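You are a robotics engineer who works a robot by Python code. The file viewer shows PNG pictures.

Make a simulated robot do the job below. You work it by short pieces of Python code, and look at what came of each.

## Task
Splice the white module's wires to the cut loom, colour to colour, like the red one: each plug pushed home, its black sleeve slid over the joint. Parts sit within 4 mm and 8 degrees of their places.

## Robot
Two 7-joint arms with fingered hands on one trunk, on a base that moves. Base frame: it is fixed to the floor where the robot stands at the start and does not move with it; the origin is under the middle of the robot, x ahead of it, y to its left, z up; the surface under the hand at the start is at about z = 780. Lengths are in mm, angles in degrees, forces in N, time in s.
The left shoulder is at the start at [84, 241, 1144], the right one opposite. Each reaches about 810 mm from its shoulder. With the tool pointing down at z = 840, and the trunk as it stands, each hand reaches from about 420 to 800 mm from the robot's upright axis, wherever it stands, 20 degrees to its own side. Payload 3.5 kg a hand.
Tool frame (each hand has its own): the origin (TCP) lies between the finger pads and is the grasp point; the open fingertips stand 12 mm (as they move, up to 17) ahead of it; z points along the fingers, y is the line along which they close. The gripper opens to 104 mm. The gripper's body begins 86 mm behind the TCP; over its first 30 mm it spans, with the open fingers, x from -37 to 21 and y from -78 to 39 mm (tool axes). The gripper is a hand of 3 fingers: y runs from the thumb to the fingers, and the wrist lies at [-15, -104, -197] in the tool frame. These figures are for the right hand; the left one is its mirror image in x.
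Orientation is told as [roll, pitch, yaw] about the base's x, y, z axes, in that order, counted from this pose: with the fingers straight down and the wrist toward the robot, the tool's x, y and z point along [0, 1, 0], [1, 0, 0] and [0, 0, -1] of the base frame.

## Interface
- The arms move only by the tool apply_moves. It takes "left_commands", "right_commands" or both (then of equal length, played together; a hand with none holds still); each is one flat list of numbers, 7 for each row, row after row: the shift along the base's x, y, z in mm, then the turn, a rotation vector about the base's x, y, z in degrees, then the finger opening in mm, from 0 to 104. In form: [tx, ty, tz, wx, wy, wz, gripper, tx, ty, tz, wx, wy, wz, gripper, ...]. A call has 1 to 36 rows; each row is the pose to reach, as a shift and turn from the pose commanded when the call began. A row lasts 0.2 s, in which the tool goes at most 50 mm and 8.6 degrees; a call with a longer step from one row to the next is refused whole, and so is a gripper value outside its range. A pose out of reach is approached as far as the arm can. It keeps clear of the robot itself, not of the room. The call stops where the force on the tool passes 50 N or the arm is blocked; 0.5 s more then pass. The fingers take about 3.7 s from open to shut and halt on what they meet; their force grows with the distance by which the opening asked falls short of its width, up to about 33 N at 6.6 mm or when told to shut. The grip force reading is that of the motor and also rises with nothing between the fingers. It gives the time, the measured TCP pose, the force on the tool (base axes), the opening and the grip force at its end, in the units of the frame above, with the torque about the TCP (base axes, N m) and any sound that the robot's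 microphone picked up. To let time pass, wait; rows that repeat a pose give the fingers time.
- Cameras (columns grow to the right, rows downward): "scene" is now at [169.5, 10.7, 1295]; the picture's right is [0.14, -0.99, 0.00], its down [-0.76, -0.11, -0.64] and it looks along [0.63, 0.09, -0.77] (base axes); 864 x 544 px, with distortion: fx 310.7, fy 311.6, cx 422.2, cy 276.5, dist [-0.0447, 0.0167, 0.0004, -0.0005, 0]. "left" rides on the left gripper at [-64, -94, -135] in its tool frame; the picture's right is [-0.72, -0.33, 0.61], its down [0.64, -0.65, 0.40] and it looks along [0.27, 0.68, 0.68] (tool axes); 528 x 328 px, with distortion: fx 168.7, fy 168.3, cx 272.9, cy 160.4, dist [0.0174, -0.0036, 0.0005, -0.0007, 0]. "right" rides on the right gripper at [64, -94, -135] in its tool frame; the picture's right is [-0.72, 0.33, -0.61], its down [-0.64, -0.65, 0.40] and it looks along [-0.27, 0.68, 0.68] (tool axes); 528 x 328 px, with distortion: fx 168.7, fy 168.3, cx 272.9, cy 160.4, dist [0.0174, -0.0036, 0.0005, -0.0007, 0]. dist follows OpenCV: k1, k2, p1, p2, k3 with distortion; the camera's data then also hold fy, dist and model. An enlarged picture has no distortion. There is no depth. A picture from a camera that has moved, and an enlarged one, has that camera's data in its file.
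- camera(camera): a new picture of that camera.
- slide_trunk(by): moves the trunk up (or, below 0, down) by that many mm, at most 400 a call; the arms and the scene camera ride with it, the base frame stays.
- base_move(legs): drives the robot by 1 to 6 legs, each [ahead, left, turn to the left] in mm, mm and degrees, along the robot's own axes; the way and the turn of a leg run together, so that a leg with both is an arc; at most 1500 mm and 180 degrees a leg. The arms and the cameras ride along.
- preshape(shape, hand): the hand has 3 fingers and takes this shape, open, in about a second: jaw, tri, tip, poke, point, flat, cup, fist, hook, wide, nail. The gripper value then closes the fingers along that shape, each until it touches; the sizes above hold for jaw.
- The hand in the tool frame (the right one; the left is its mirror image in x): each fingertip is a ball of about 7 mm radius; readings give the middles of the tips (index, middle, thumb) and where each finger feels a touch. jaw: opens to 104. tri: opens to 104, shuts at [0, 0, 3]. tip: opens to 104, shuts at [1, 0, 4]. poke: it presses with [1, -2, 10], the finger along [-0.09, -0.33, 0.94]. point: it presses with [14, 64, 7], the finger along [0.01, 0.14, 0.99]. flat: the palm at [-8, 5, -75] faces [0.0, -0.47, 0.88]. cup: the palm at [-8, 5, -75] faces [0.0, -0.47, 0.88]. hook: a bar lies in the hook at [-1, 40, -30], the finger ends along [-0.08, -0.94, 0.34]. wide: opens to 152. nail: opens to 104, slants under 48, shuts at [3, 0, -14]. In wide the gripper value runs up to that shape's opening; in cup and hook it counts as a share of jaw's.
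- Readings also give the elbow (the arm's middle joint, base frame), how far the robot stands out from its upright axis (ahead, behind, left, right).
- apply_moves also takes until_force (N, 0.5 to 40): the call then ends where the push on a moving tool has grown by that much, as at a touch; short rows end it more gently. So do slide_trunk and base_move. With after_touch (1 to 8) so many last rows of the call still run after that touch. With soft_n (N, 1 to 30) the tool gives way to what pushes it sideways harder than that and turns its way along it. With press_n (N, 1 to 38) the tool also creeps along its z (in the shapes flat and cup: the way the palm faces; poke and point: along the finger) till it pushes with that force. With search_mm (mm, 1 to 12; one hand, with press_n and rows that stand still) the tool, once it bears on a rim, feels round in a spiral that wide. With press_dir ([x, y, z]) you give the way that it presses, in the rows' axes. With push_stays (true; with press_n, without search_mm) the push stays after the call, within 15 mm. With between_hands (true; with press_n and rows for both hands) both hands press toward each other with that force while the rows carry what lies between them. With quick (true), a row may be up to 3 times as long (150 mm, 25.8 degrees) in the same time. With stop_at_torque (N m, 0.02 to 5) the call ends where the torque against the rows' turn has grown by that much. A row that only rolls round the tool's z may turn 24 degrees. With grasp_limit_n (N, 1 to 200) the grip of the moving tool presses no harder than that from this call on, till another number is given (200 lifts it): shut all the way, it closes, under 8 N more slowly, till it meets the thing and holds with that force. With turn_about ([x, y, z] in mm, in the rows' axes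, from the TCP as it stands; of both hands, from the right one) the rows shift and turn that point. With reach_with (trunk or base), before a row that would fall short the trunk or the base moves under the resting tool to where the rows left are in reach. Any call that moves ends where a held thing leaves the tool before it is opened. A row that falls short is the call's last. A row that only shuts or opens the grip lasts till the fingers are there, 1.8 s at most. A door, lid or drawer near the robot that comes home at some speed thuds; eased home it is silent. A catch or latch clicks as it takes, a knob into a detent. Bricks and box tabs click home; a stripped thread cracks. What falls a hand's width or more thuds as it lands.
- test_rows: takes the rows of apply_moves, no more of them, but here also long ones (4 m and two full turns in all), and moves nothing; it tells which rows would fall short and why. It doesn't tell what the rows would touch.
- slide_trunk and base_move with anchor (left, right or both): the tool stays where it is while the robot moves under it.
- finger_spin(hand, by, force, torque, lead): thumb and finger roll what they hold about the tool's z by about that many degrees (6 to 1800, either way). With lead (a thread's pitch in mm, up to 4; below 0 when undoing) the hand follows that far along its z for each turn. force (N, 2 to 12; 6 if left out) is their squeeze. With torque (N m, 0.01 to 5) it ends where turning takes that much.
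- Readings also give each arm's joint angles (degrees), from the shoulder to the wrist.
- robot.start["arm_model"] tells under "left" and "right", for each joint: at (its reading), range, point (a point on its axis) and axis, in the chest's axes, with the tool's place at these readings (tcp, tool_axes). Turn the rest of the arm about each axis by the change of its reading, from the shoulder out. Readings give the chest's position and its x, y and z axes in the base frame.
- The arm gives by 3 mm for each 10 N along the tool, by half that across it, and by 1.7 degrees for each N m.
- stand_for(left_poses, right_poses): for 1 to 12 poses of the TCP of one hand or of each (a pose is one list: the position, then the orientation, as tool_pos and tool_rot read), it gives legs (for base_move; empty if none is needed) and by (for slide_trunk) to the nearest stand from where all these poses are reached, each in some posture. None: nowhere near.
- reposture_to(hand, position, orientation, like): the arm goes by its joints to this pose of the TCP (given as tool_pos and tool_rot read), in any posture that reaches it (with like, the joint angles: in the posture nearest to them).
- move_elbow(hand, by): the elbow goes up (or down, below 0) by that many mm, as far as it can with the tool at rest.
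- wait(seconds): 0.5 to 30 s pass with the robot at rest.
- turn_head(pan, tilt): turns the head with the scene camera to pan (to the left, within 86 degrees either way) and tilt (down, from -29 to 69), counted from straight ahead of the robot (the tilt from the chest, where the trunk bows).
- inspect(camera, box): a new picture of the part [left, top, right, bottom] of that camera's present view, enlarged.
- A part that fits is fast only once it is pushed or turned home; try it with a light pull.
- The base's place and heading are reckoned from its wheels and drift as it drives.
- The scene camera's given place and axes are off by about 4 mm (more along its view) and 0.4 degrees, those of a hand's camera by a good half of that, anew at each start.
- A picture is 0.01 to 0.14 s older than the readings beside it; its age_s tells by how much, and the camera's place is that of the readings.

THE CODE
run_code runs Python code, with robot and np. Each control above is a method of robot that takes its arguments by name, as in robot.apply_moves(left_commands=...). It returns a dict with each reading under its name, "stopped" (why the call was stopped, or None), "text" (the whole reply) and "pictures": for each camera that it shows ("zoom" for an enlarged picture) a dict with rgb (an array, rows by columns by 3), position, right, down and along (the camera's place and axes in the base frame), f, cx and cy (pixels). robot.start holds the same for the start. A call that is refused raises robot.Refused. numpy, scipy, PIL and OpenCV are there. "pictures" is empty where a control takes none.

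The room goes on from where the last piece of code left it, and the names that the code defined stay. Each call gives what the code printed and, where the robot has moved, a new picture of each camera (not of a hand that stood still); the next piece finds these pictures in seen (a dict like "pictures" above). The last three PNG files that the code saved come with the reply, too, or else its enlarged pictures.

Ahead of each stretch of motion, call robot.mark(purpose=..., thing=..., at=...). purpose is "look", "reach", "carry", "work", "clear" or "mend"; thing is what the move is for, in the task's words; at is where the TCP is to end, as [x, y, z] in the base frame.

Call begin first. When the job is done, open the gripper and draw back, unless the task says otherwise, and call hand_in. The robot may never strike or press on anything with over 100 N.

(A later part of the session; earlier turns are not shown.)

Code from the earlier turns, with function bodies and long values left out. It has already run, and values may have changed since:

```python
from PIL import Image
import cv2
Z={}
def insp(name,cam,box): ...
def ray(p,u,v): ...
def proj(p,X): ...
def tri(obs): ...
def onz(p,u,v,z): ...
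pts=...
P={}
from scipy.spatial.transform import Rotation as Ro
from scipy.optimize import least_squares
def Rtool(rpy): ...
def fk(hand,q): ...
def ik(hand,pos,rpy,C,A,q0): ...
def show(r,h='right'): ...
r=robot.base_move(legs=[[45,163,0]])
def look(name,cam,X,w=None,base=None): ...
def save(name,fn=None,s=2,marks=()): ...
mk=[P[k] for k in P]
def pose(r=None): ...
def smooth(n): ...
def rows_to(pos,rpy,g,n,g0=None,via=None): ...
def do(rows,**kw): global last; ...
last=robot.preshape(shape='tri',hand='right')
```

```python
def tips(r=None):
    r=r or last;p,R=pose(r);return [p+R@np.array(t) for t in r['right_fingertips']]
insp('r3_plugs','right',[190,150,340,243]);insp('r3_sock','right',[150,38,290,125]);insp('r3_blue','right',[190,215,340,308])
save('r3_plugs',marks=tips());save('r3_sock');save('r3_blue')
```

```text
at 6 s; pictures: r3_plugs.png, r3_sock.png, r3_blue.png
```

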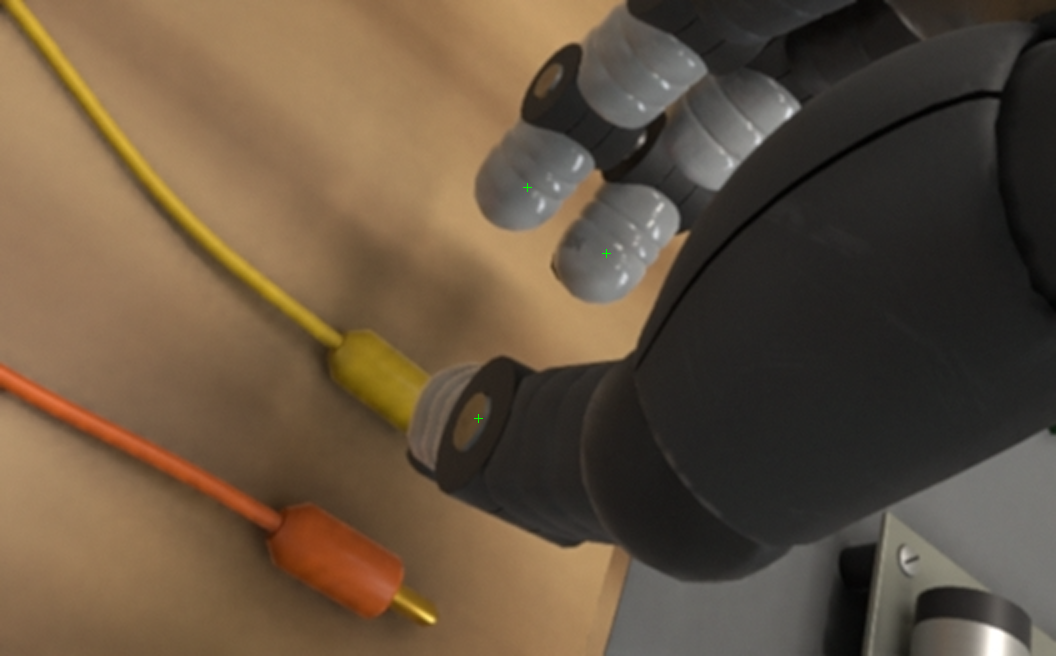

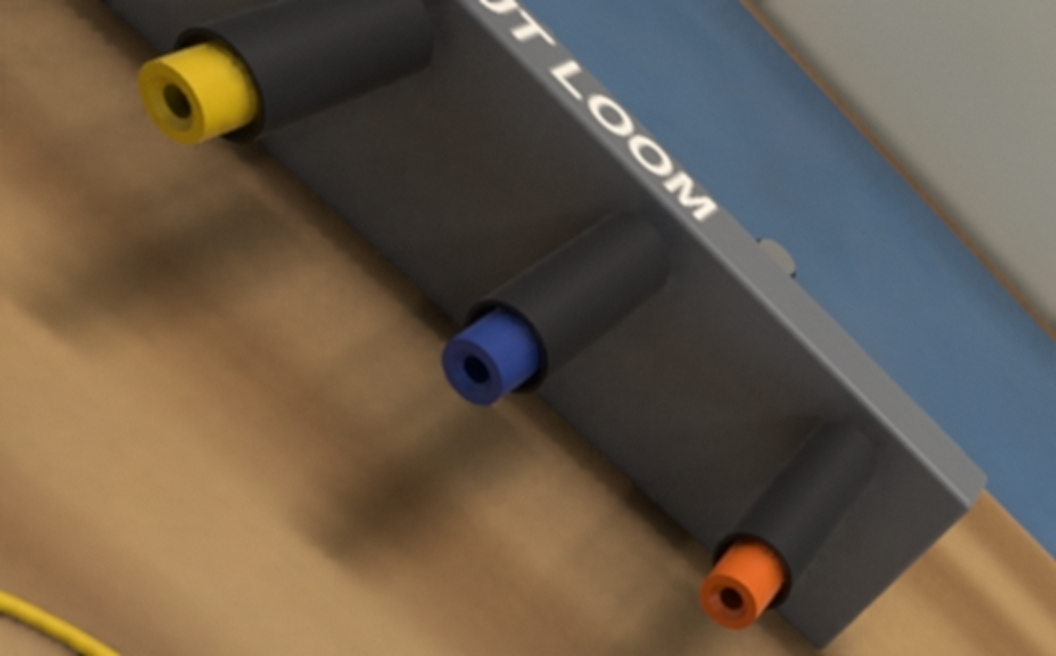

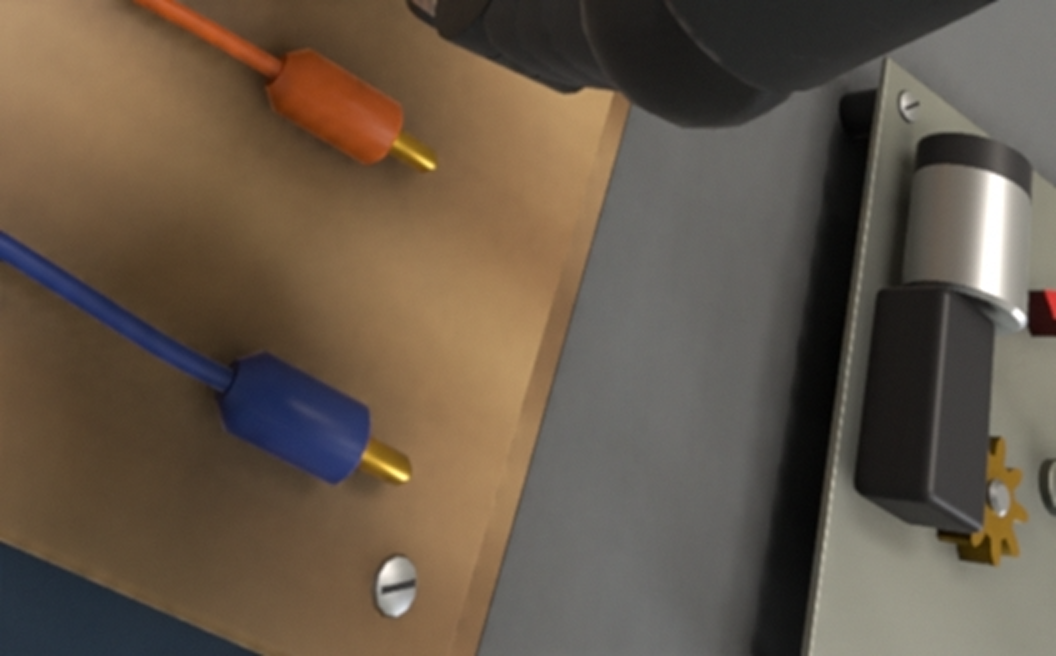

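```python
look('l2_loom','left',[610,150,850],w=88);save('l2_loom')
look('l2_plug','left',[526,22,825],w=88);save('l2_plug',marks=tips())
look('s3_plug','scene',[526,22,825],w=100);save('s3_plug',s=1,marks=tips())
```

```text
at 6 s; pictures: l2_loom.png, l2_plug.png, s3_plug.png
```

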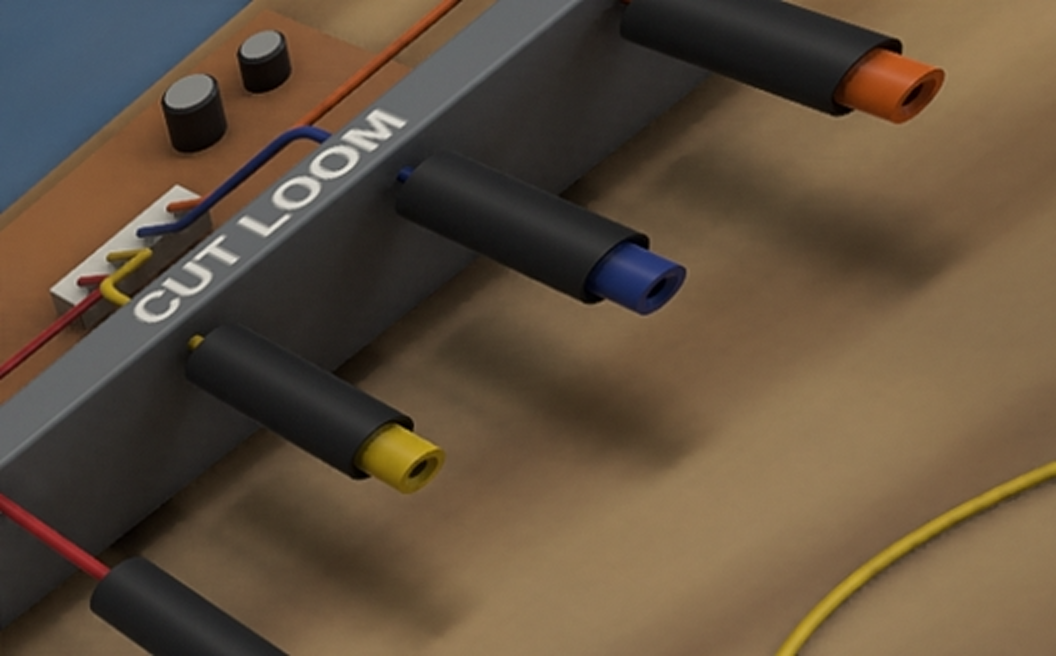

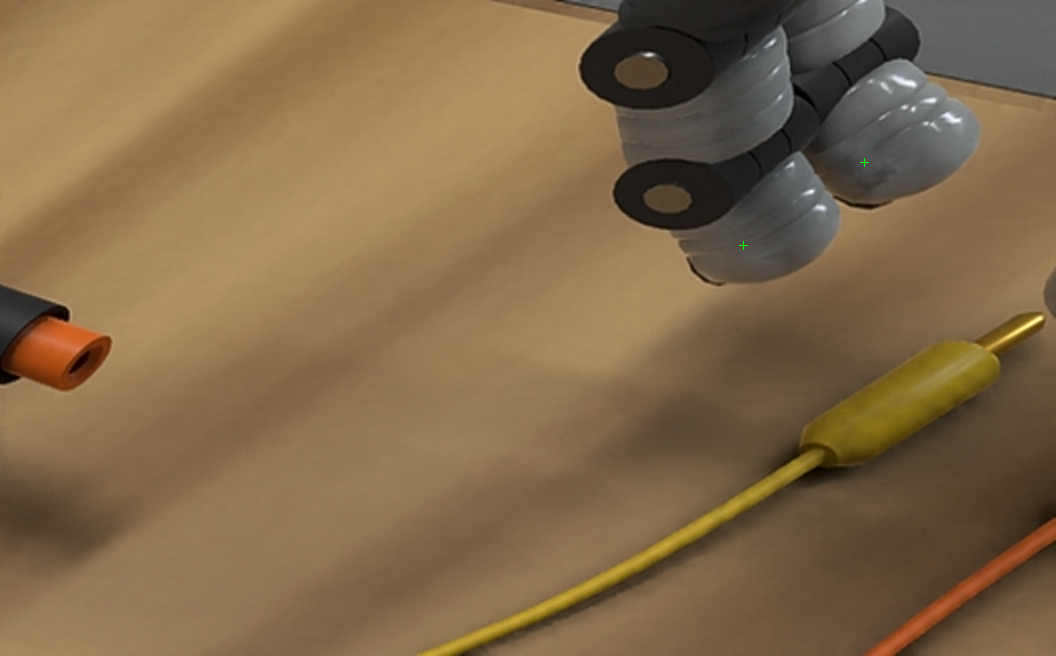

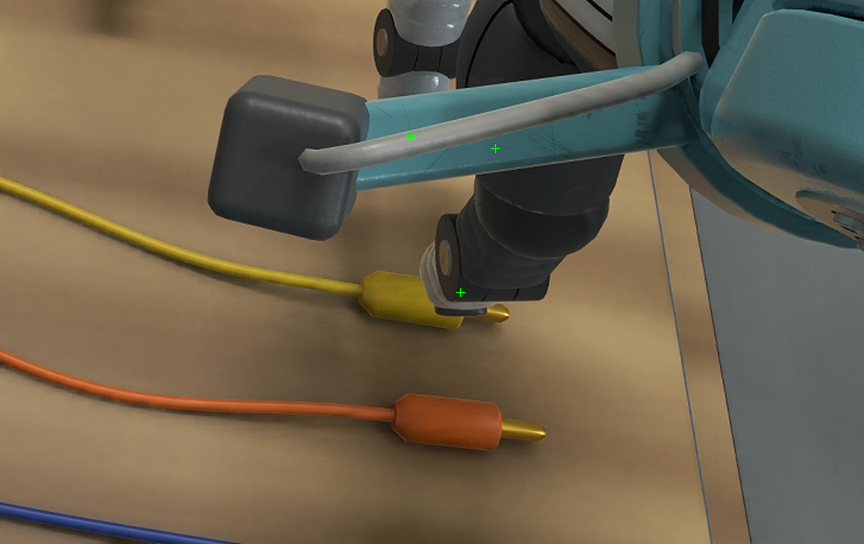

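```python
def h(n,u,v): return (n,(u+.5)/2-.5,(v+.5)/2-.5)
OBS={k:list(v) for k,v in pts.items() if not k.startswith('wallT')}
OBS['screw']+=[('s2_plugs',589.5,505.5),h('r3_blue',396,586)]
OBS['tipY']+=[('s2_plugs',429,143.5),h('r2_plugs',624,184),h('l2_plug',1044,316)]
OBS['tipO']+=[('s2_plugs',465,262),h('r2_plugs',556,330),h('r3_plugs',435,621)]
OBS['tipB']+=[('s2_plugs',555.5,437),h('r2_plugs',485,576),h('r3_blue',408,476)]
OBS['backY']+=[('s2_plugs',283,119),h('r2_plugs',509,107),h('r3_plugs',338,343),h('l2_plug',818,455)]
OBS['backO']+=[('s2_plugs',315,243),h('r2_plugs',428,263),h('r3_plugs',277,524)]
OBS['backB']+=[('s2_plugs',397,417),h('r2_plugs',343,505),h('r3_blue',228,382)]
OBS['sockY']+=[('s2_loom',315,312.5),h('r3_sock',172,100),h('l2_loom',422,469)]
OBS['sockB']+=[('s2_loom',500,332.5),h('r3_sock',473,371),h('l2_loom',662,289)]
OBS['sockO']+=[('s2_loom',688.5,353),h('r3_sock',729,600),h('l2_loom',917,95),h('l2_plug',86,362)]
OBS['red_wall']+=[('s2_loom',161,140)]
OBS['red_back']+=[('s2_loom',119.5,361)]
OBS['wallBR_front']+=[('s2_loom',741,304),h('r3_sock',822,649)]
stand0={'s_all','s_loom','s_plugs','r_loom','r_plugs','l_all','l_loom','l_plugs','r_sock'}
def corr(p,e,dr=None,extra=None):
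    A=np.array([p['right'],p['down'],p['along']]).T
    pos=p['position']+A@e[:3];A=A@Ro.from_rotvec(np.radians(e[3:6])).as_matrix()
    if dr is not None:
        Rz=Ro.from_euler('z',dr[2],degrees=True).as_matrix();pos=Rz@pos+np.array([dr[0],dr[1],0]);A=Rz@A
    if extra is not None:
        pos=pos+extra[:3];A=Ro.from_rotvec(np.radians(extra[3:])).as_matrix()@A
    q=dict(p);q.update(position=pos,right=A[:,0],down=A[:,1],along=A[:,2]);return q
def BA(OBS):
    keys=list(OBS);views=sorted({tuple(np.round(Z[n]['position']/3))+(n[0],) for k in keys for n,_,_ in OBS[k]})
    vid=lambda n:views.index(tuple(np.round(Z[n]['position']/3))+(n[0],))
    x0=np.r_[np.zeros(21+6*len(views)),np.ravel([tri([o for o in OBS[k]])[0] for k in keys])];o0=21+6*len(views)
    sig=np.r_[[2.5,2.5,4,.3,.3,.3],[1.3,1.3,2,.16,.16,.16]*2,[6,6,.5],[.3,.3,.3,.04,.04,.04]*len(views)]
    def f(x):
        res=list(x[:o0]/sig)
        for i,k in enumerate(keys):
            X=x[o0+3*i:o0+3*i+3]
            for n,u,v in OBS[k]:
                c='srl'.index(n[0]);j=21+6*vid(n)
                p=corr(Z[n],x[6*c:6*c+6],x[18:21] if n in stand0 else None,x[j:j+6])
                res+=list((proj(p,X)-[u,v])/1.0)
        return np.array(res)
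    s=least_squares(f,x0,loss='soft_l1')
    print('rms px',np.sqrt(np.mean(s.fun[o0:]**2)));sd=np.sqrt(np.diag(np.linalg.inv(s.jac.T@s.jac)))
    E={c:s.x[6*i:6*i+6] for i,c in enumerate('srl')};print(E,s.x[18:21],sd[:21])
    Q={k:s.x[o0+3*i:o0+3*i+3] for i,k in enumerate(keys)}
    for i,k in enumerate(keys):print(k,Q[k],sd[o0+3*i:o0+3*i+3])
    return E,Q
E,Q=BA(OBS)
def C(n): return corr(Z[n],E[n[0]])
def ctri(obs): return tri([(C(n),u,v) for n,u,v in obs])
for c in 'YOB':
    d=Q['tip'+c]-Q['back'+c];print(c,d,np.linalg.norm(d),np.degrees(np.arctan2(d[1],d[0])))
print(tips());print([ (proj(C('r3_plugs'),t)+.5)*2-.5 for t in tips()],[ (proj(C('l2_plug'),t)+.5)*2-.5 for t in tips()])
zc=Q['tipO'][2]
for uv in [(394,414),(409,416),(501,428.5),(546,434),(455,397),(450,446)]: print(uv,onz(C('s3_plug'),*uv,zc))
```

```text
rms px 0.7409917043917401
{'s': array([-1.49,  3.48, -2.65, -0.02,  0.14, -0.06]), 'r': array([ 0.95,  0.59,  1.89, -0.06,  0.34, -0.06]), 'l': array([-1.01,  0.09,  0.5 , -0.07, -0.09, -0.06])} [-0.66 -0.61  0.05] [1.75 2.17 1.82 0.18 0.16 0.13 1.35 1.27 1.92 0.13 0.14 0.1  1.48 1.16
 1.65 0.15 0.14 0.12 0.56 0.99 0.08]
screw [451.76 -27.1  796.19] [1.67 1.56 2.09]
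sockY [606.35 179.26 840.04] [1.88 1.37 2.04]
sockB [606.13 129.17 839.94] [1.87 1.4  2.03]
sockO [605.76  79.24 840.12] [1.86 1.45 2.01]
tipY [528.96  -2.46 801.03] [1.76 1.52 2.08]
tipO [500.93  -7.01 800.81] [1.73 1.53 2.1 ]
tipB [463.02 -20.4  801.25] [1.68 1.54 2.1 ]
backY [530.65  28.94 801.09] [1.75 1.49 2.08]
backO [500.45  24.33 801.67] [1.72 1.49 2.13]
backB [463.1   10.93 801.33] [1.67 1.49 2.1 ]
wallBR_front [665.78  54.1  796.82] [2.26 1.56 2.37]
red_wall [666.43 229.3  839.83] [2.16 1.45 2.21]
red_back [581.63 229.27 840.13] [1.91 1.38 2.14]
Y [ -1.69 -31.4   -0.05] 31.445322003938468 -93.08245353640767
O [  0.48 -31.34  -0.86] 31.352020501511472 -89.11791024134372
B [ -0.08 -31.33  -0.08] 31.329679534329188 -90.15035047544556
[array([548.4 ,  28.74, 841.17]), array([548.07,  11.23, 840.83]), array([511.04,  21.99, 841.9 ])]
[array([512.78, 183.07]), array([593.19, 249.78]), array([461.97, 416.58])] [array([764.87, 240.78]), array([887.06, 157.14]), array([1133.15,  280.23])]
(394, 414) [501.24  24.02 800.81]
(409, 416) [501.2   20.94 800.81]
(501, 428.5) [500.9    2.09 800.81]
(546, 434) [500.9   -7.1  800.81]
(455, 397) [507.13  10.95 800.81]
(450, 446) [495.26  13.04 800.81]
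at 6 s; pictures: none, as the robot has not moved
```

```python
def line(wps,g,rpy=None):
    # absolute waypoints -> rows
    p0,R_0=pose()
    w=np.zeros(3) if rpy is None else Ro.from_matrix((rpy if np.ndim(rpy)==2 else Rtool(rpy))@R_0.T).as_rotvec(degrees=True)
    gs=g if np.ndim(g) else [g]*len(wps)
    return [list(np.array(p,float)-p0)+list(w)+[gi] for p,gi in zip(wps,gs)]
robot.mark(purpose='reach',thing='yellow plug',at=[531,18,806.5])
do(line([[530.6,19.3,840],[531,18,835]]+[[531,18,z] for z in (830,825,820,816,813,811,809.5,808.3,807.3,806.3,805.3,804.3,803.3)],17,[0,0,-3]),until_force=2.5)
print(last['text'][:300])
insp('r4','right',[210,150,320,218]);save('r4')
look('l4','left',[530,18,805],w=88);save('l4')
look('s4','scene',[526,18,805]);save('s4',s=1)
```

```text
stopped: stopped in row 15 (right hand): the force on the tool changed by as much as was asked; the commanded pose now lies on the row's line, as far along as the tool got t 9.4
   tool_pos [529.9, 18.1, 805.6]
   tool_rot [0.1, 0.1, -2.6]
   contact_force [0.4, -0.3, 2.6]
   moment [0.03, 0.07, 0.0]
   width 16.9
   finger_force 0.2
   fingertips [[8.4, 16.1, 4.7], [-9.8, 15.9, 4.9], [-0.4, -15.7, 2.8]]
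   joint angles [55.6, 39.6, -67.3, 120.1, 21.8, -87.2, 71.8]
time: 9.4
left_tool_pos: [452.0, 426.0, 1130.7]
left_tool_rot: [0.0, 0.1, 0.1]
left_contact_force: [0.5, -0.7, -0.1]
left_moment: [-0.04, 0.0, 0.0]
left_width: 103.6
left_finger_force: 0.1
left_shape: jaw
left_fingertips: [[-6.3, 57.8, 2.4], [11.0, 58.8, 4.4], [0.5, -59.1, 2.0]]
left_joint angles: [
at 9 s; pictures: scene, right, r4.png, l4.png, s4.png
```

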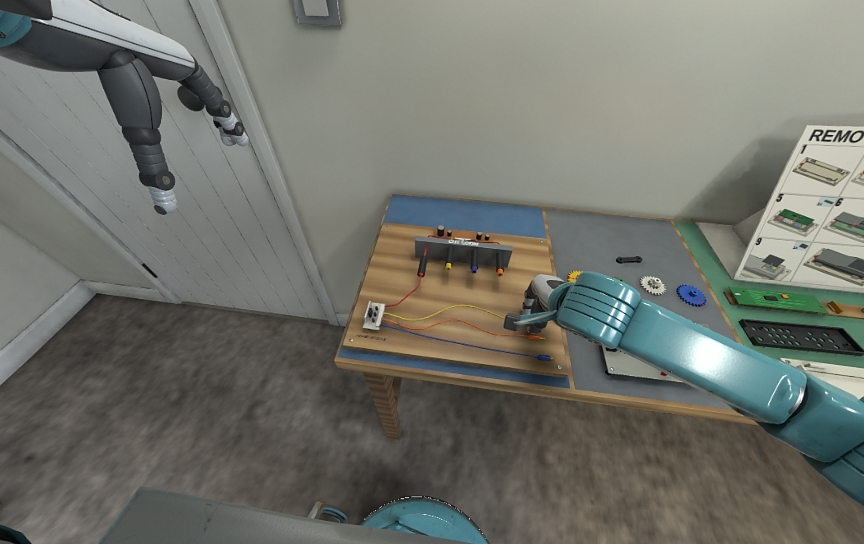

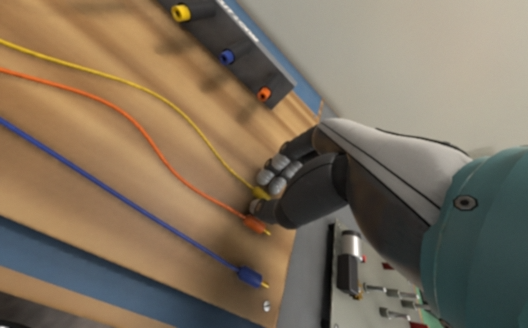

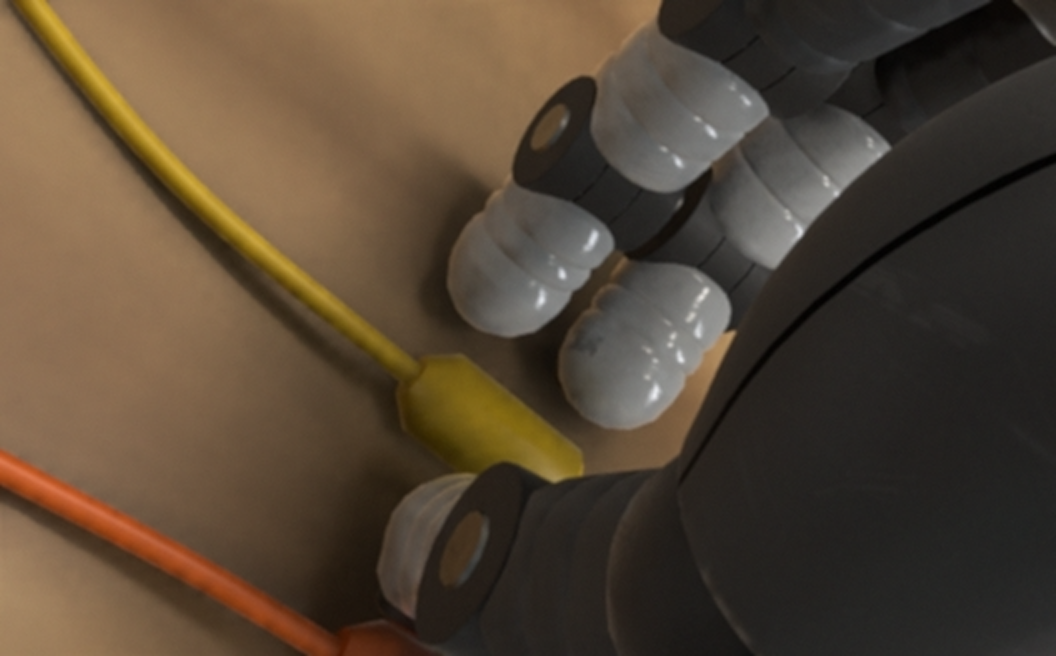

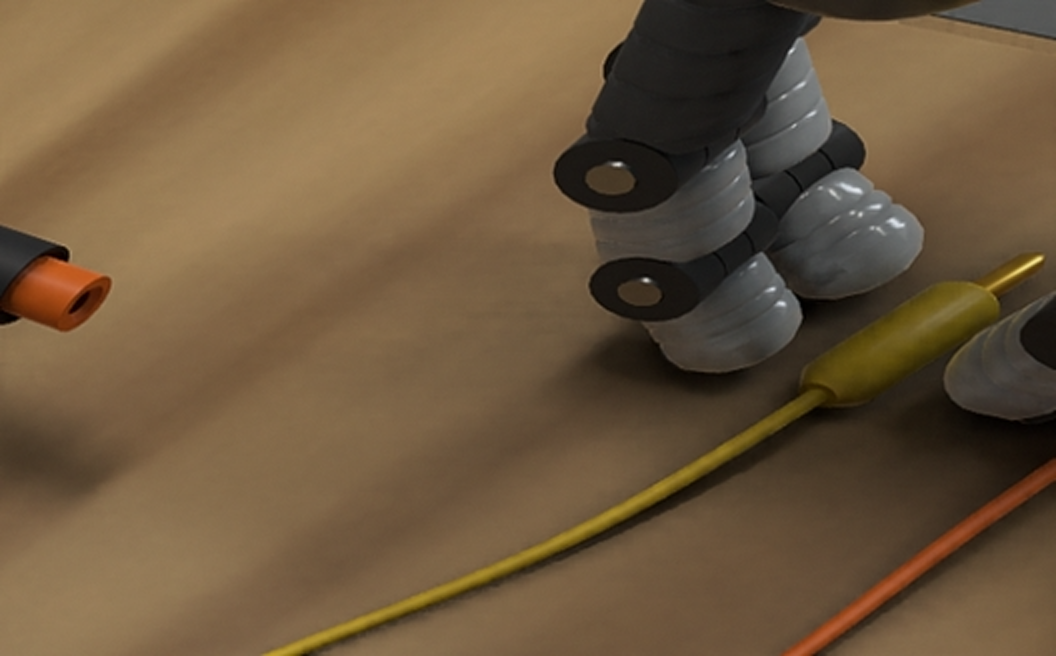

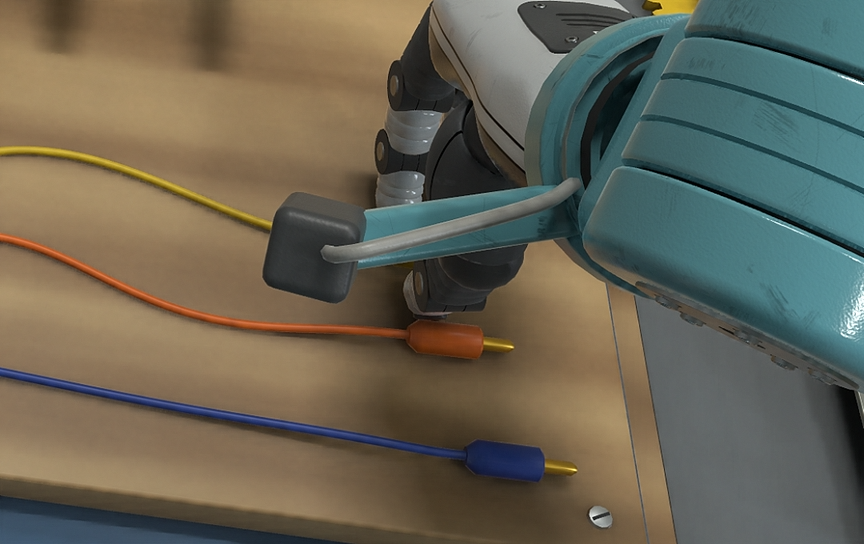

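```python
def intool(X,r=None):
    p,R=pose(r);return R.T@(np.array(X)-p)
b,e=ctri([h('r4',415,372),h('l4',820,396)]);print(b,e,intool(b))
t=onz(C('l4'),*h('l4',1044,257)[1:],b[2]);print(t,intool(t))
do([[0,0,0.5,0,0,0,0]]*3,grasp_limit_n=18)
print([l for l in last['text'].split('\n') if 'touch' in l or 'sound' in l])
insp('r5','right',[210,150,320,218]);save('r5')
look('l5','left',[530,18,805],w=88);save('l5')
```

```text
[531.85  27.39 798.68] [0.4, 0.4] [9.36 1.54 6.94]
[529.67  -3.7  798.68] [-21.8    0.78   6.88]
stopped: None t 11.0
   tool_pos [531.2, 18.5, 805.7]
   tool_rot [0.1, 0.1, -2.6]
   contact_force [0.0, 0.2, 2.0]
   moment [-0.03, 0.0, -0.01]
   width 4.4
   finger_force 4.8
   fingertips [[7.5, 9.3, 3.9], [-9.5, 9.3, 3.7], [0.4, -8.8, 2.9]]
   joint angles [55.6, 39.6, -67.2, 120.2, 21.8, -87.3, 71.9]
['right_touch: [[8.0, 4.9, 6.9], [-8.4, 5.0, 6.3], [-0.1, -5.0, 6.4]]']
at 11 s; pictures: scene, right, r5.png, l5.png
```

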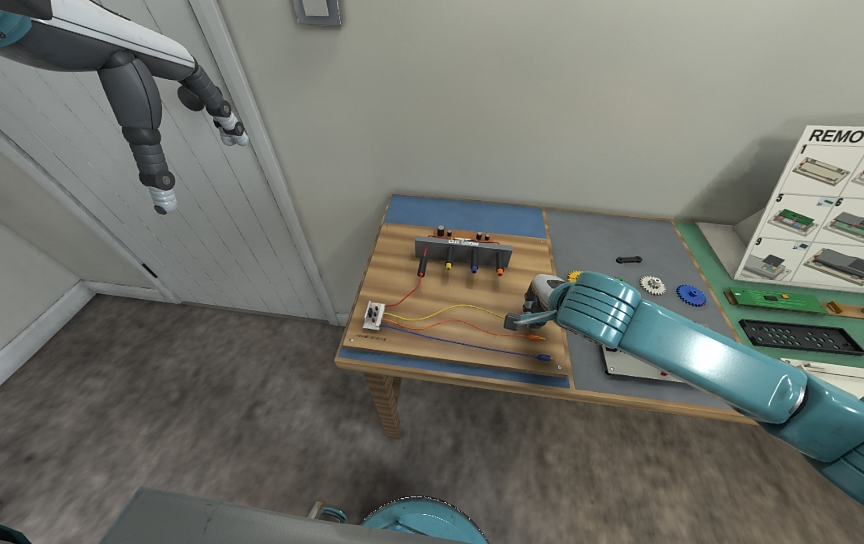

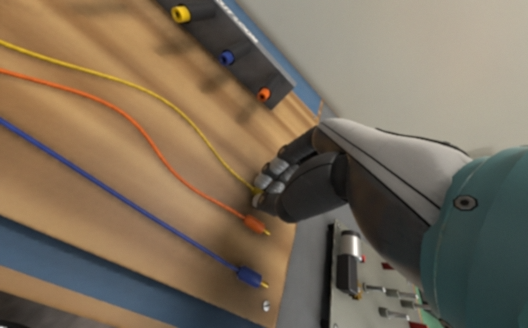

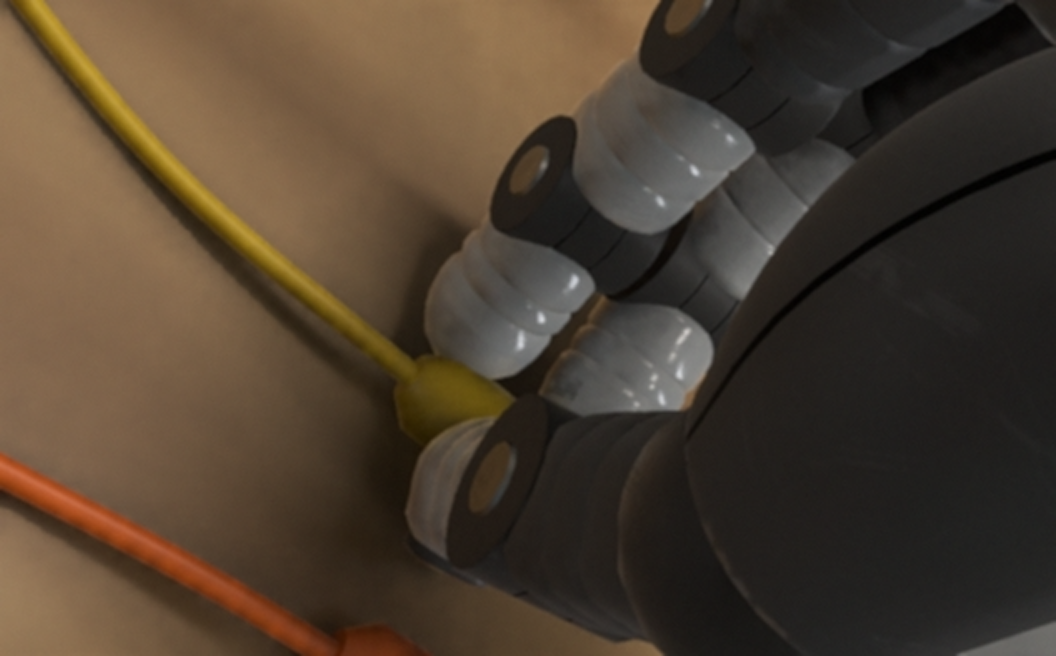

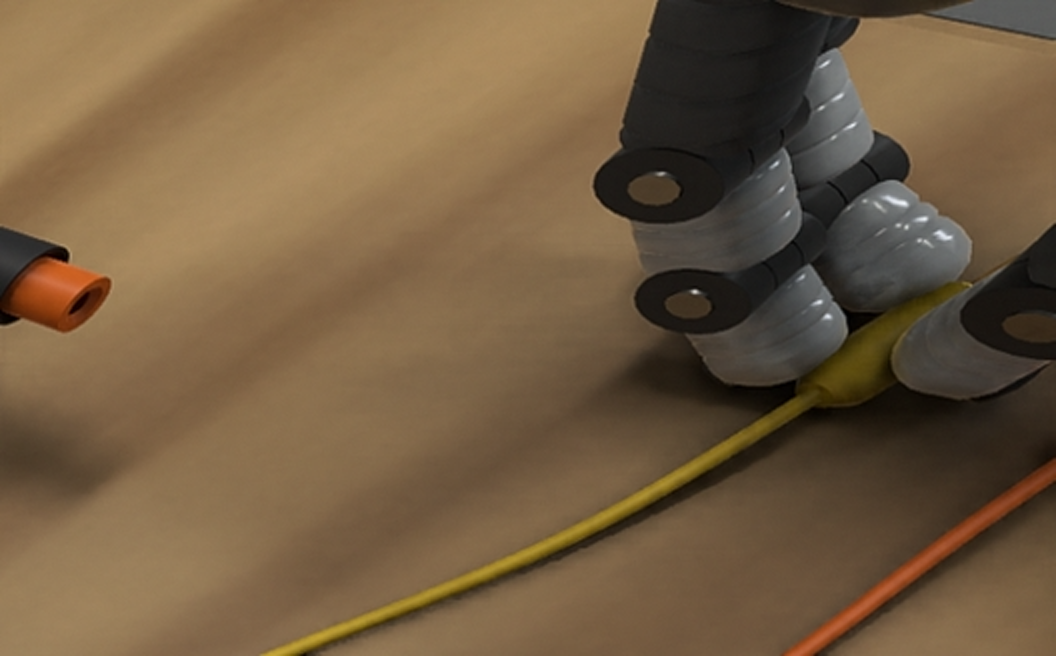

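```python
def show(r,h='right'):
    print('stopped:',r['stopped'],'t',r['time'])
    for l in r['text'].split('\n'):
        if not l.startswith(('left_','time','stopped','trunk','robot x','stands','chest axes','head','right_elbow','right_shape','right joints')): print('  ',l)
robot.mark(purpose='carry',thing='yellow plug',at=[578,179,846])
do([[0,0,z,0,0,0,0] for z in (2,6,12)])
insp('r6','right',[210,150,320,218]);save('r6')
look('l6','left',[530,18,815],w=88);save('l6')
```

```text
stopped: stopped in row 3 (right hand): the held thing left the tool; the commanded pose is now the measured one t 12.1
   right_tool_pos: [529.6, 17.5, 818.0]
   right_tool_rot: [0.1, 0.1, -2.6]
   right_contact_force: [-0.2, -0.1, -0.7]
   right_moment: [0.0, 0.04, 0.0]
   right_width: 0.3
   right_finger_force: 1.6
   right_fingertips: [[8.3, 6.3, 4.8], [-9.7, 6.7, 3.0], [0.3, -5.0, 2.0]]
   right_joint angles: [56.5, 39.6, -66.3, 121.4, 23.2, -89.0, 71.5]
   chest position: [109.5, 164.1, 1148.1]
at 12 s; pictures: scene, right, r6.png, l6.png
```

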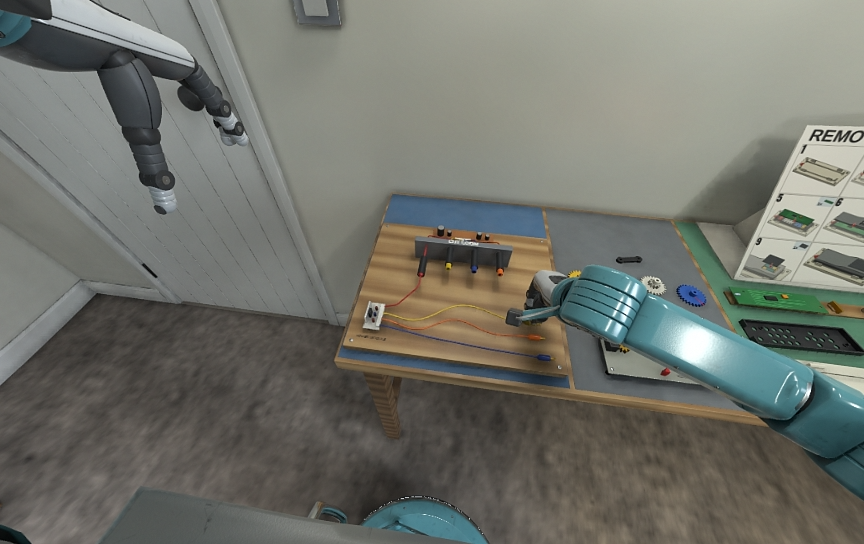

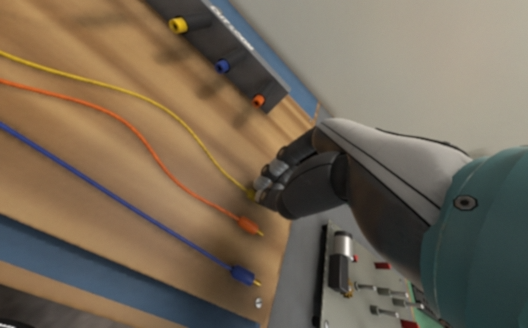

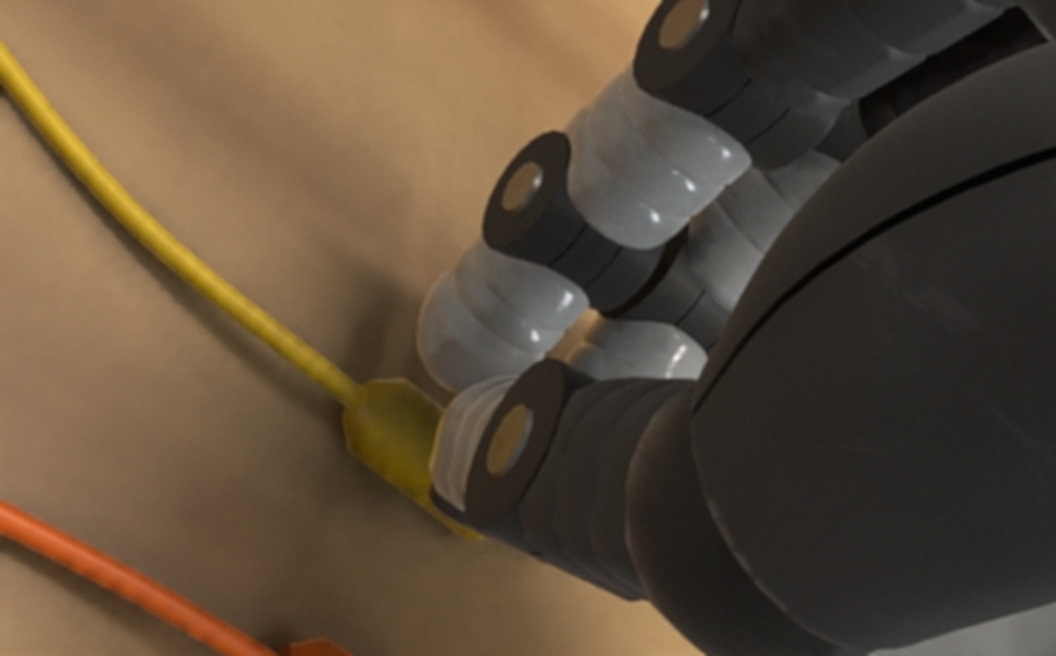

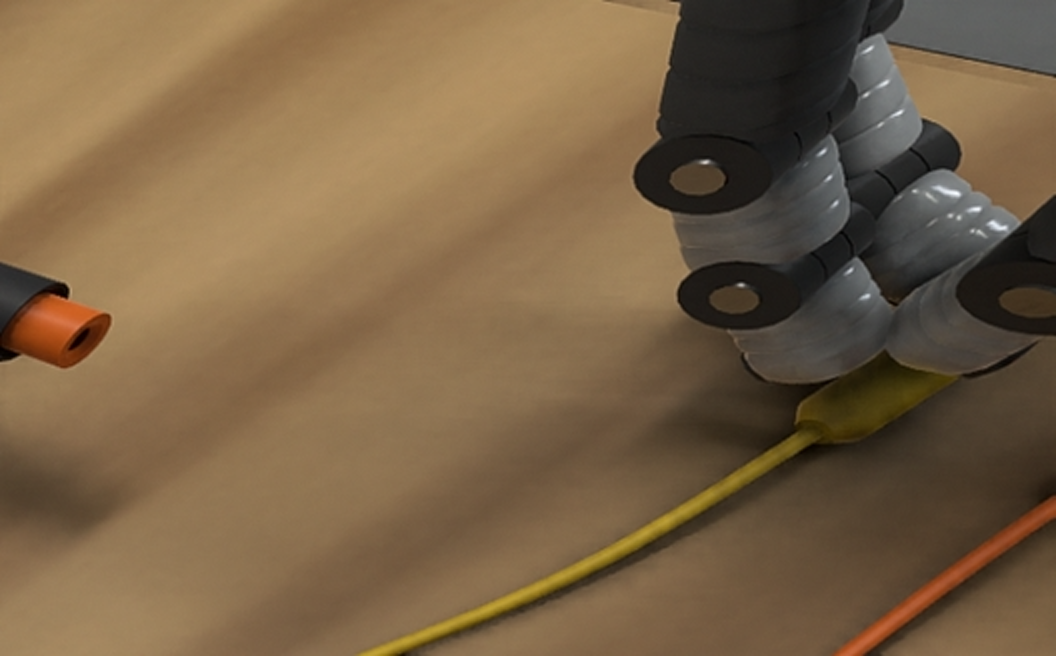

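```python
robot.mark(purpose='mend',thing='yellow plug',at=[530,14,815])
do([[0,-1,7,0,0,0,4],[0,-3,14,0,0,0,8]])
last=robot.preshape(shape='nail',hand='right');show(last)
do(line([[530,14,830],[530,14,830],[530,14,830],[530,14,829],[530,14,829],[530,14,828],[530,14,828],[530,14,828],[530,14,827],[530,14,826],[530,14,824],[530,14,821],[530,14,818]],21))
insp('r7','right',[210,130,350,217]);save('r7',marks=tips())
look('l7','left',[530,18,825],w=88);save('l7')
look('s7','scene',[526,18,815]);save('s7',s=1)
```

```text
stopped: None t 13.0
   right_tool_pos: [531.3, 15.5, 832.3]
   right_tool_rot: [0.2, 0.1, -2.7]
   right_contact_force: [-0.4, 0.7, -0.2]
   right_moment: [0.03, -0.02, -0.01]
   right_width: 7.9
   right_finger_force: 0.0
   right_fingertips: [[9.8, 11.1, 3.6], [-9.2, 10.9, 4.0], [0.1, -12.1, 3.1]]
   right_joint angles: [57.6, 40.2, -65.0, 122.8, 25.0, -90.6, 71.0]
   chest position: [109.4, 164.1, 1148.1]
stopped: None t 13.9
   right_tool_pos: [531.2, 15.6, 832.0]
   right_tool_rot: [0.1, 0.1, -2.6]
   right_contact_force: [0.9, 0.2, 0.6]
   right_moment: [0.0, -0.01, 0.01]
   right_width: 94.0
   right_finger_force: 0.0
   right_fingertips: [[0.7, 54.0, 4.4], [-8.4, -4.5, -45.5], [0.0, -57.9, 1.5]]
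   right_joint angles: [57.6, 40.2, -65.1, 122.7, 25.0, -90.6, 71.0]
   chest position: [109.4, 164.1, 1148.1]
stopped: None t 16.9
   right_tool_pos: [528.7, 13.8, 819.2]
   right_tool_rot: [0.1, 0.1, -2.6]
   right_contact_force: [0.3, 0.3, 0.3]
   right_moment: [-0.02, 0.0, 0.02]
   right_width: 20.8
   right_finger_force: 0.0
   right_fingertips: [[3.0, 16.7, -12.3], [-9.6, -3.3, -46.4], [1.4, -19.1, -15.9]]
   right_joint angles: [56.0, 40.5, -65.8, 122.0, 23.3, -88.8, 71.2]
   chest position: [109.4, 164.1, 1148.1]
at 17 s; pictures: scene, right, r7.png, l7.png, s7.png
```

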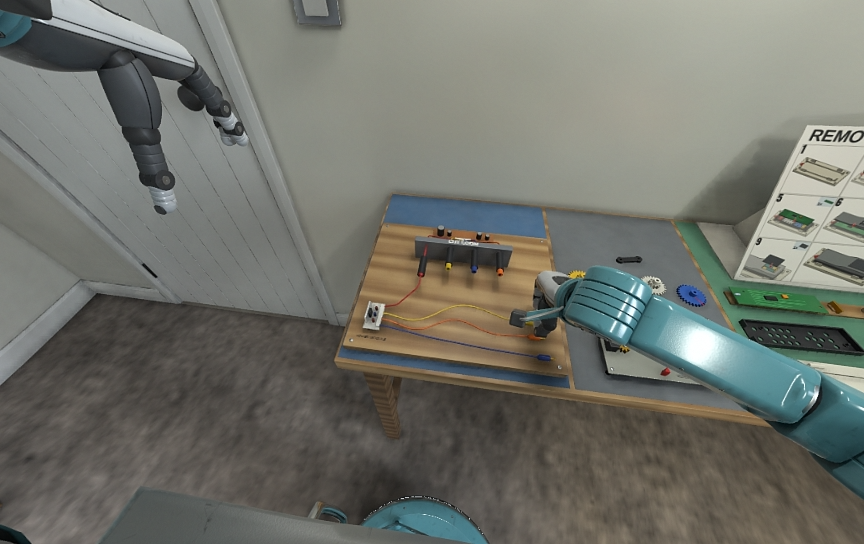

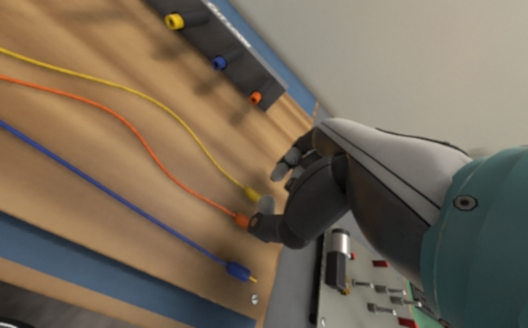

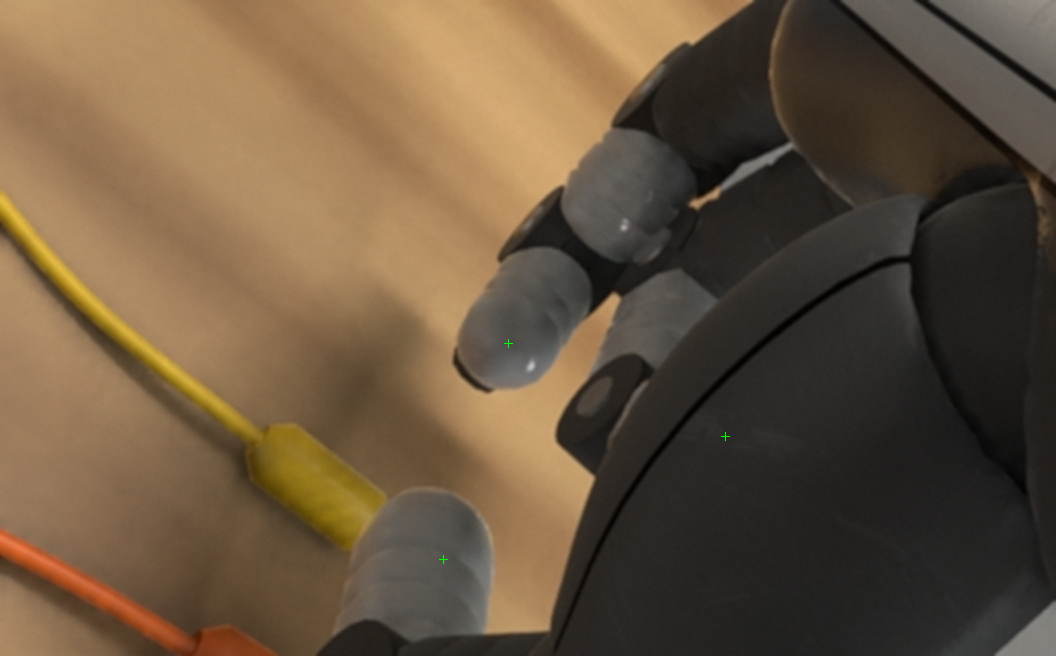

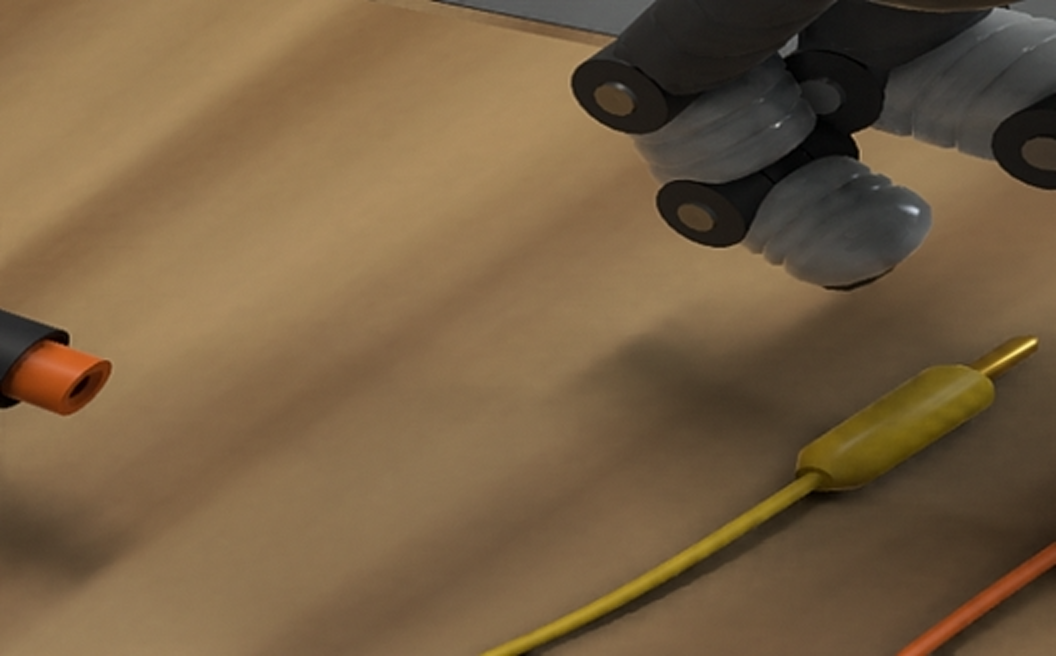

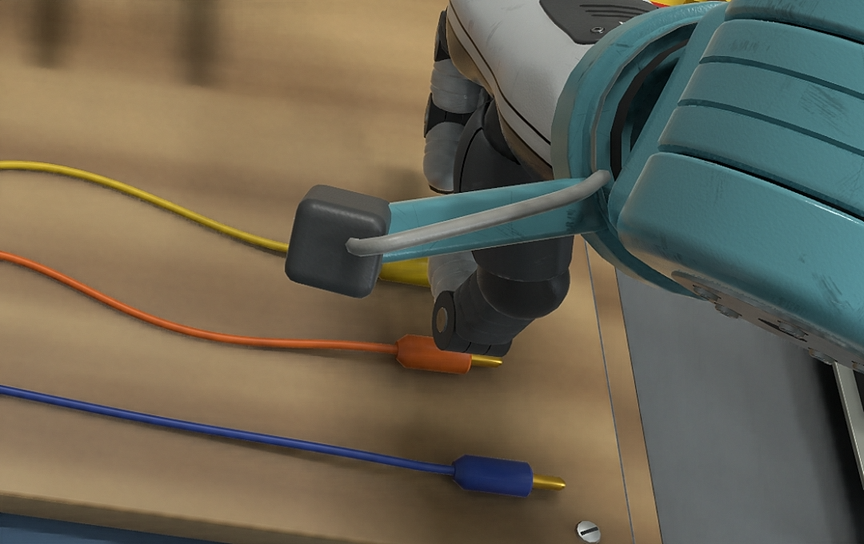

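```python
insp('r7b','right',[215,180,325,248]);save('r7b',marks=tips())
b,e=ctri([h('r7',257,441),h('l7',813,481)]);print(b,e,intool(b))
t=onz(C('l7'),*h('l7',1038,340)[1:],b[2]);print(t,intool(t))
```

```text
[531.78  28.36 798.17] [0.5, 0.5] [14.65  2.45 21.05]
[530.55  -3.95 798.17] [-17.68   2.69  20.99]
at 17 s; pictures: r7b.png
```

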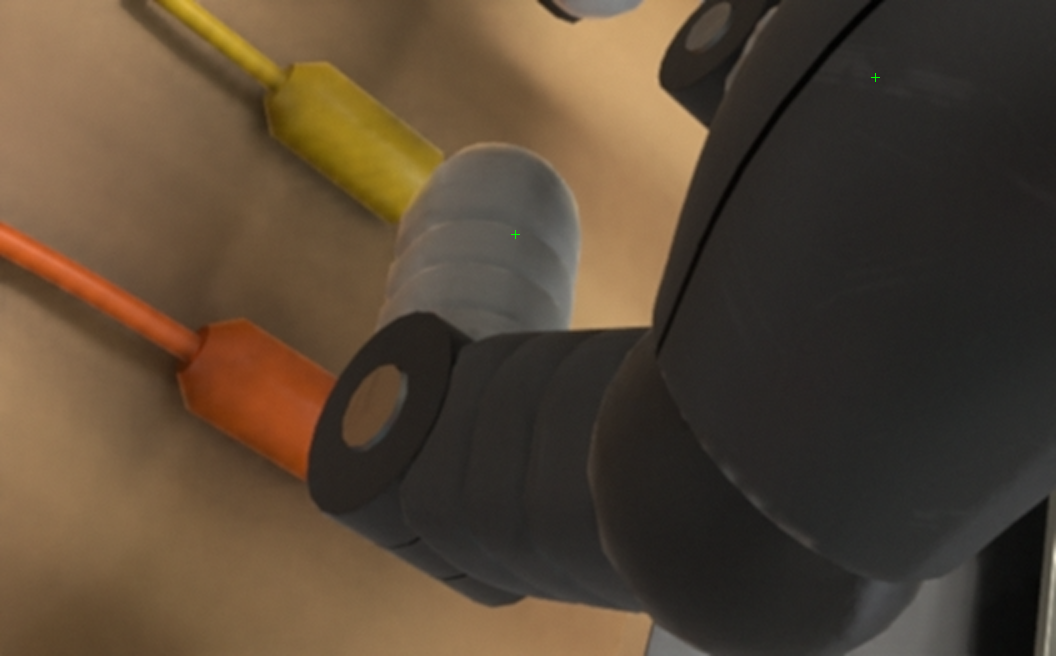

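```python
def ontool(n,u,v,ax,val,r=None):
    p,R=pose(r);o,d=ray(C(n),u,v);o=R.T@(o-p);d=R.T@d;return o+d*(val-o[ax])/d[ax]
for x in (8,10,12): print(ontool(*h('r7b',373,406),0,x))
X,e=ctri([h('r7b',373,406),('s7',443,321)]);print(intool(X),e)
for x in (9,10,11): print('index dip',ontool(*h('l7',695,217),0,x))
for x in (1.4,3): print('thumb tip',ontool(*h('r7b',500,143),0,x), 'index nail',ontool(*h('r7',472,380),0,x+1.5),ontool(*h('l7',850,291),0,x+1.5),ontool(*h('l7',932,210),0,x+1.5))
```

```text
[  8.   -41.61 -21.31]
[ 10.   -43.53 -25.5 ]
[ 12.   -45.45 -29.69]
[  7.31 -40.94 -20.67] [0.45, 0.45]
index dip [  9.    34.42 -18.59]
index dip [ 10.    33.76 -19.88]
index dip [ 11.    33.1  -21.16]
thumb tip [ 1.4  -6.88 -9.63] index nail [  2.9    9.76 -11.  ] [ 2.9  15.48 -4.81] [  2.9   10.29 -24.22]
thumb tip [  3.    -9.17 -12.92] index nail [  4.5    6.96 -14.34] [ 4.5  14.53 -6.9 ] [  4.5    9.37 -26.21]
at 17 s; pictures: none, as the robot has not moved
```

```python
MID=np.array([2.2,-1.2,0])
def tcp_for(M,yaw,z,off=MID):
    p=np.array([M[0],M[1],0.])-Rtool([0,0,yaw])@off;p[2]=z;return p
def path(wps):
    # wps: (pos, rpy or R, g) absolute
    p0,R_0=pose();out=[]
    for p,rpy,g in wps:
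        w=np.zeros(3) if rpy is None else Ro.from_matrix((rpy if np.ndim(rpy)==2 else Rtool(rpy))@R_0.T).as_rotvec(degrees=True)
        out.append(list(np.array(p,float)-p0)+list(w)+[g])
    return out
robot.mark(purpose='reach',thing='yellow plug',at=[533,16,789])
W=[(tcp_for((531+2*min(1,i/3),17+min(1,i/3)),y,z),[0,0,y],21) for i,(y,z) in enumerate([(-7,816),(-13,812),(-19,808),(-24,804),(-27,800),(-27,796),(-27,793.5),(-27,791.5),(-27,790.3),(-27,789.3),(-27,788.3),(-27,787.3),(-27,786.3),(-27,785.3)])]
do(path(W),until_force=2)
insp('r8','right',[210,150,350,237]);save('r8')
look('l8','left',[530,18,805],w=88);save('l8')
look('s8','scene',[526,18,805]);save('s8',s=1)
```

```text
stopped: stopped in row 14 (right hand): the force on the tool changed by as much as was asked; the commanded pose now lies on the row's line, as far along as the tool got t 20.2
   right_tool_pos: [532.6, 14.2, 787.5]
   right_tool_rot: [0.2, 0.4, -26.8]
   right_contact_force: [-0.9, 1.5, 1.3]
   right_moment: [0.01, 0.03, 0.02]
   right_width: 20.7
   right_finger_force: 0.1
   right_fingertips: [[2.2, 18.5, -14.1], [-9.6, -3.3, -46.4], [2.9, -18.0, -13.8]]
   right_touch: [[5.8, 14.0, -5.8], -, [-4.8, -32.0, -13.1]]
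   right_joint angles: [52.7, 30.4, -66.4, 113.5, 14.0, -103.0, 89.5]
   chest position: [109.3, 164.2, 1148.2]
at 20 s; pictures: scene, right, r8.png, l8.png, s8.png
```

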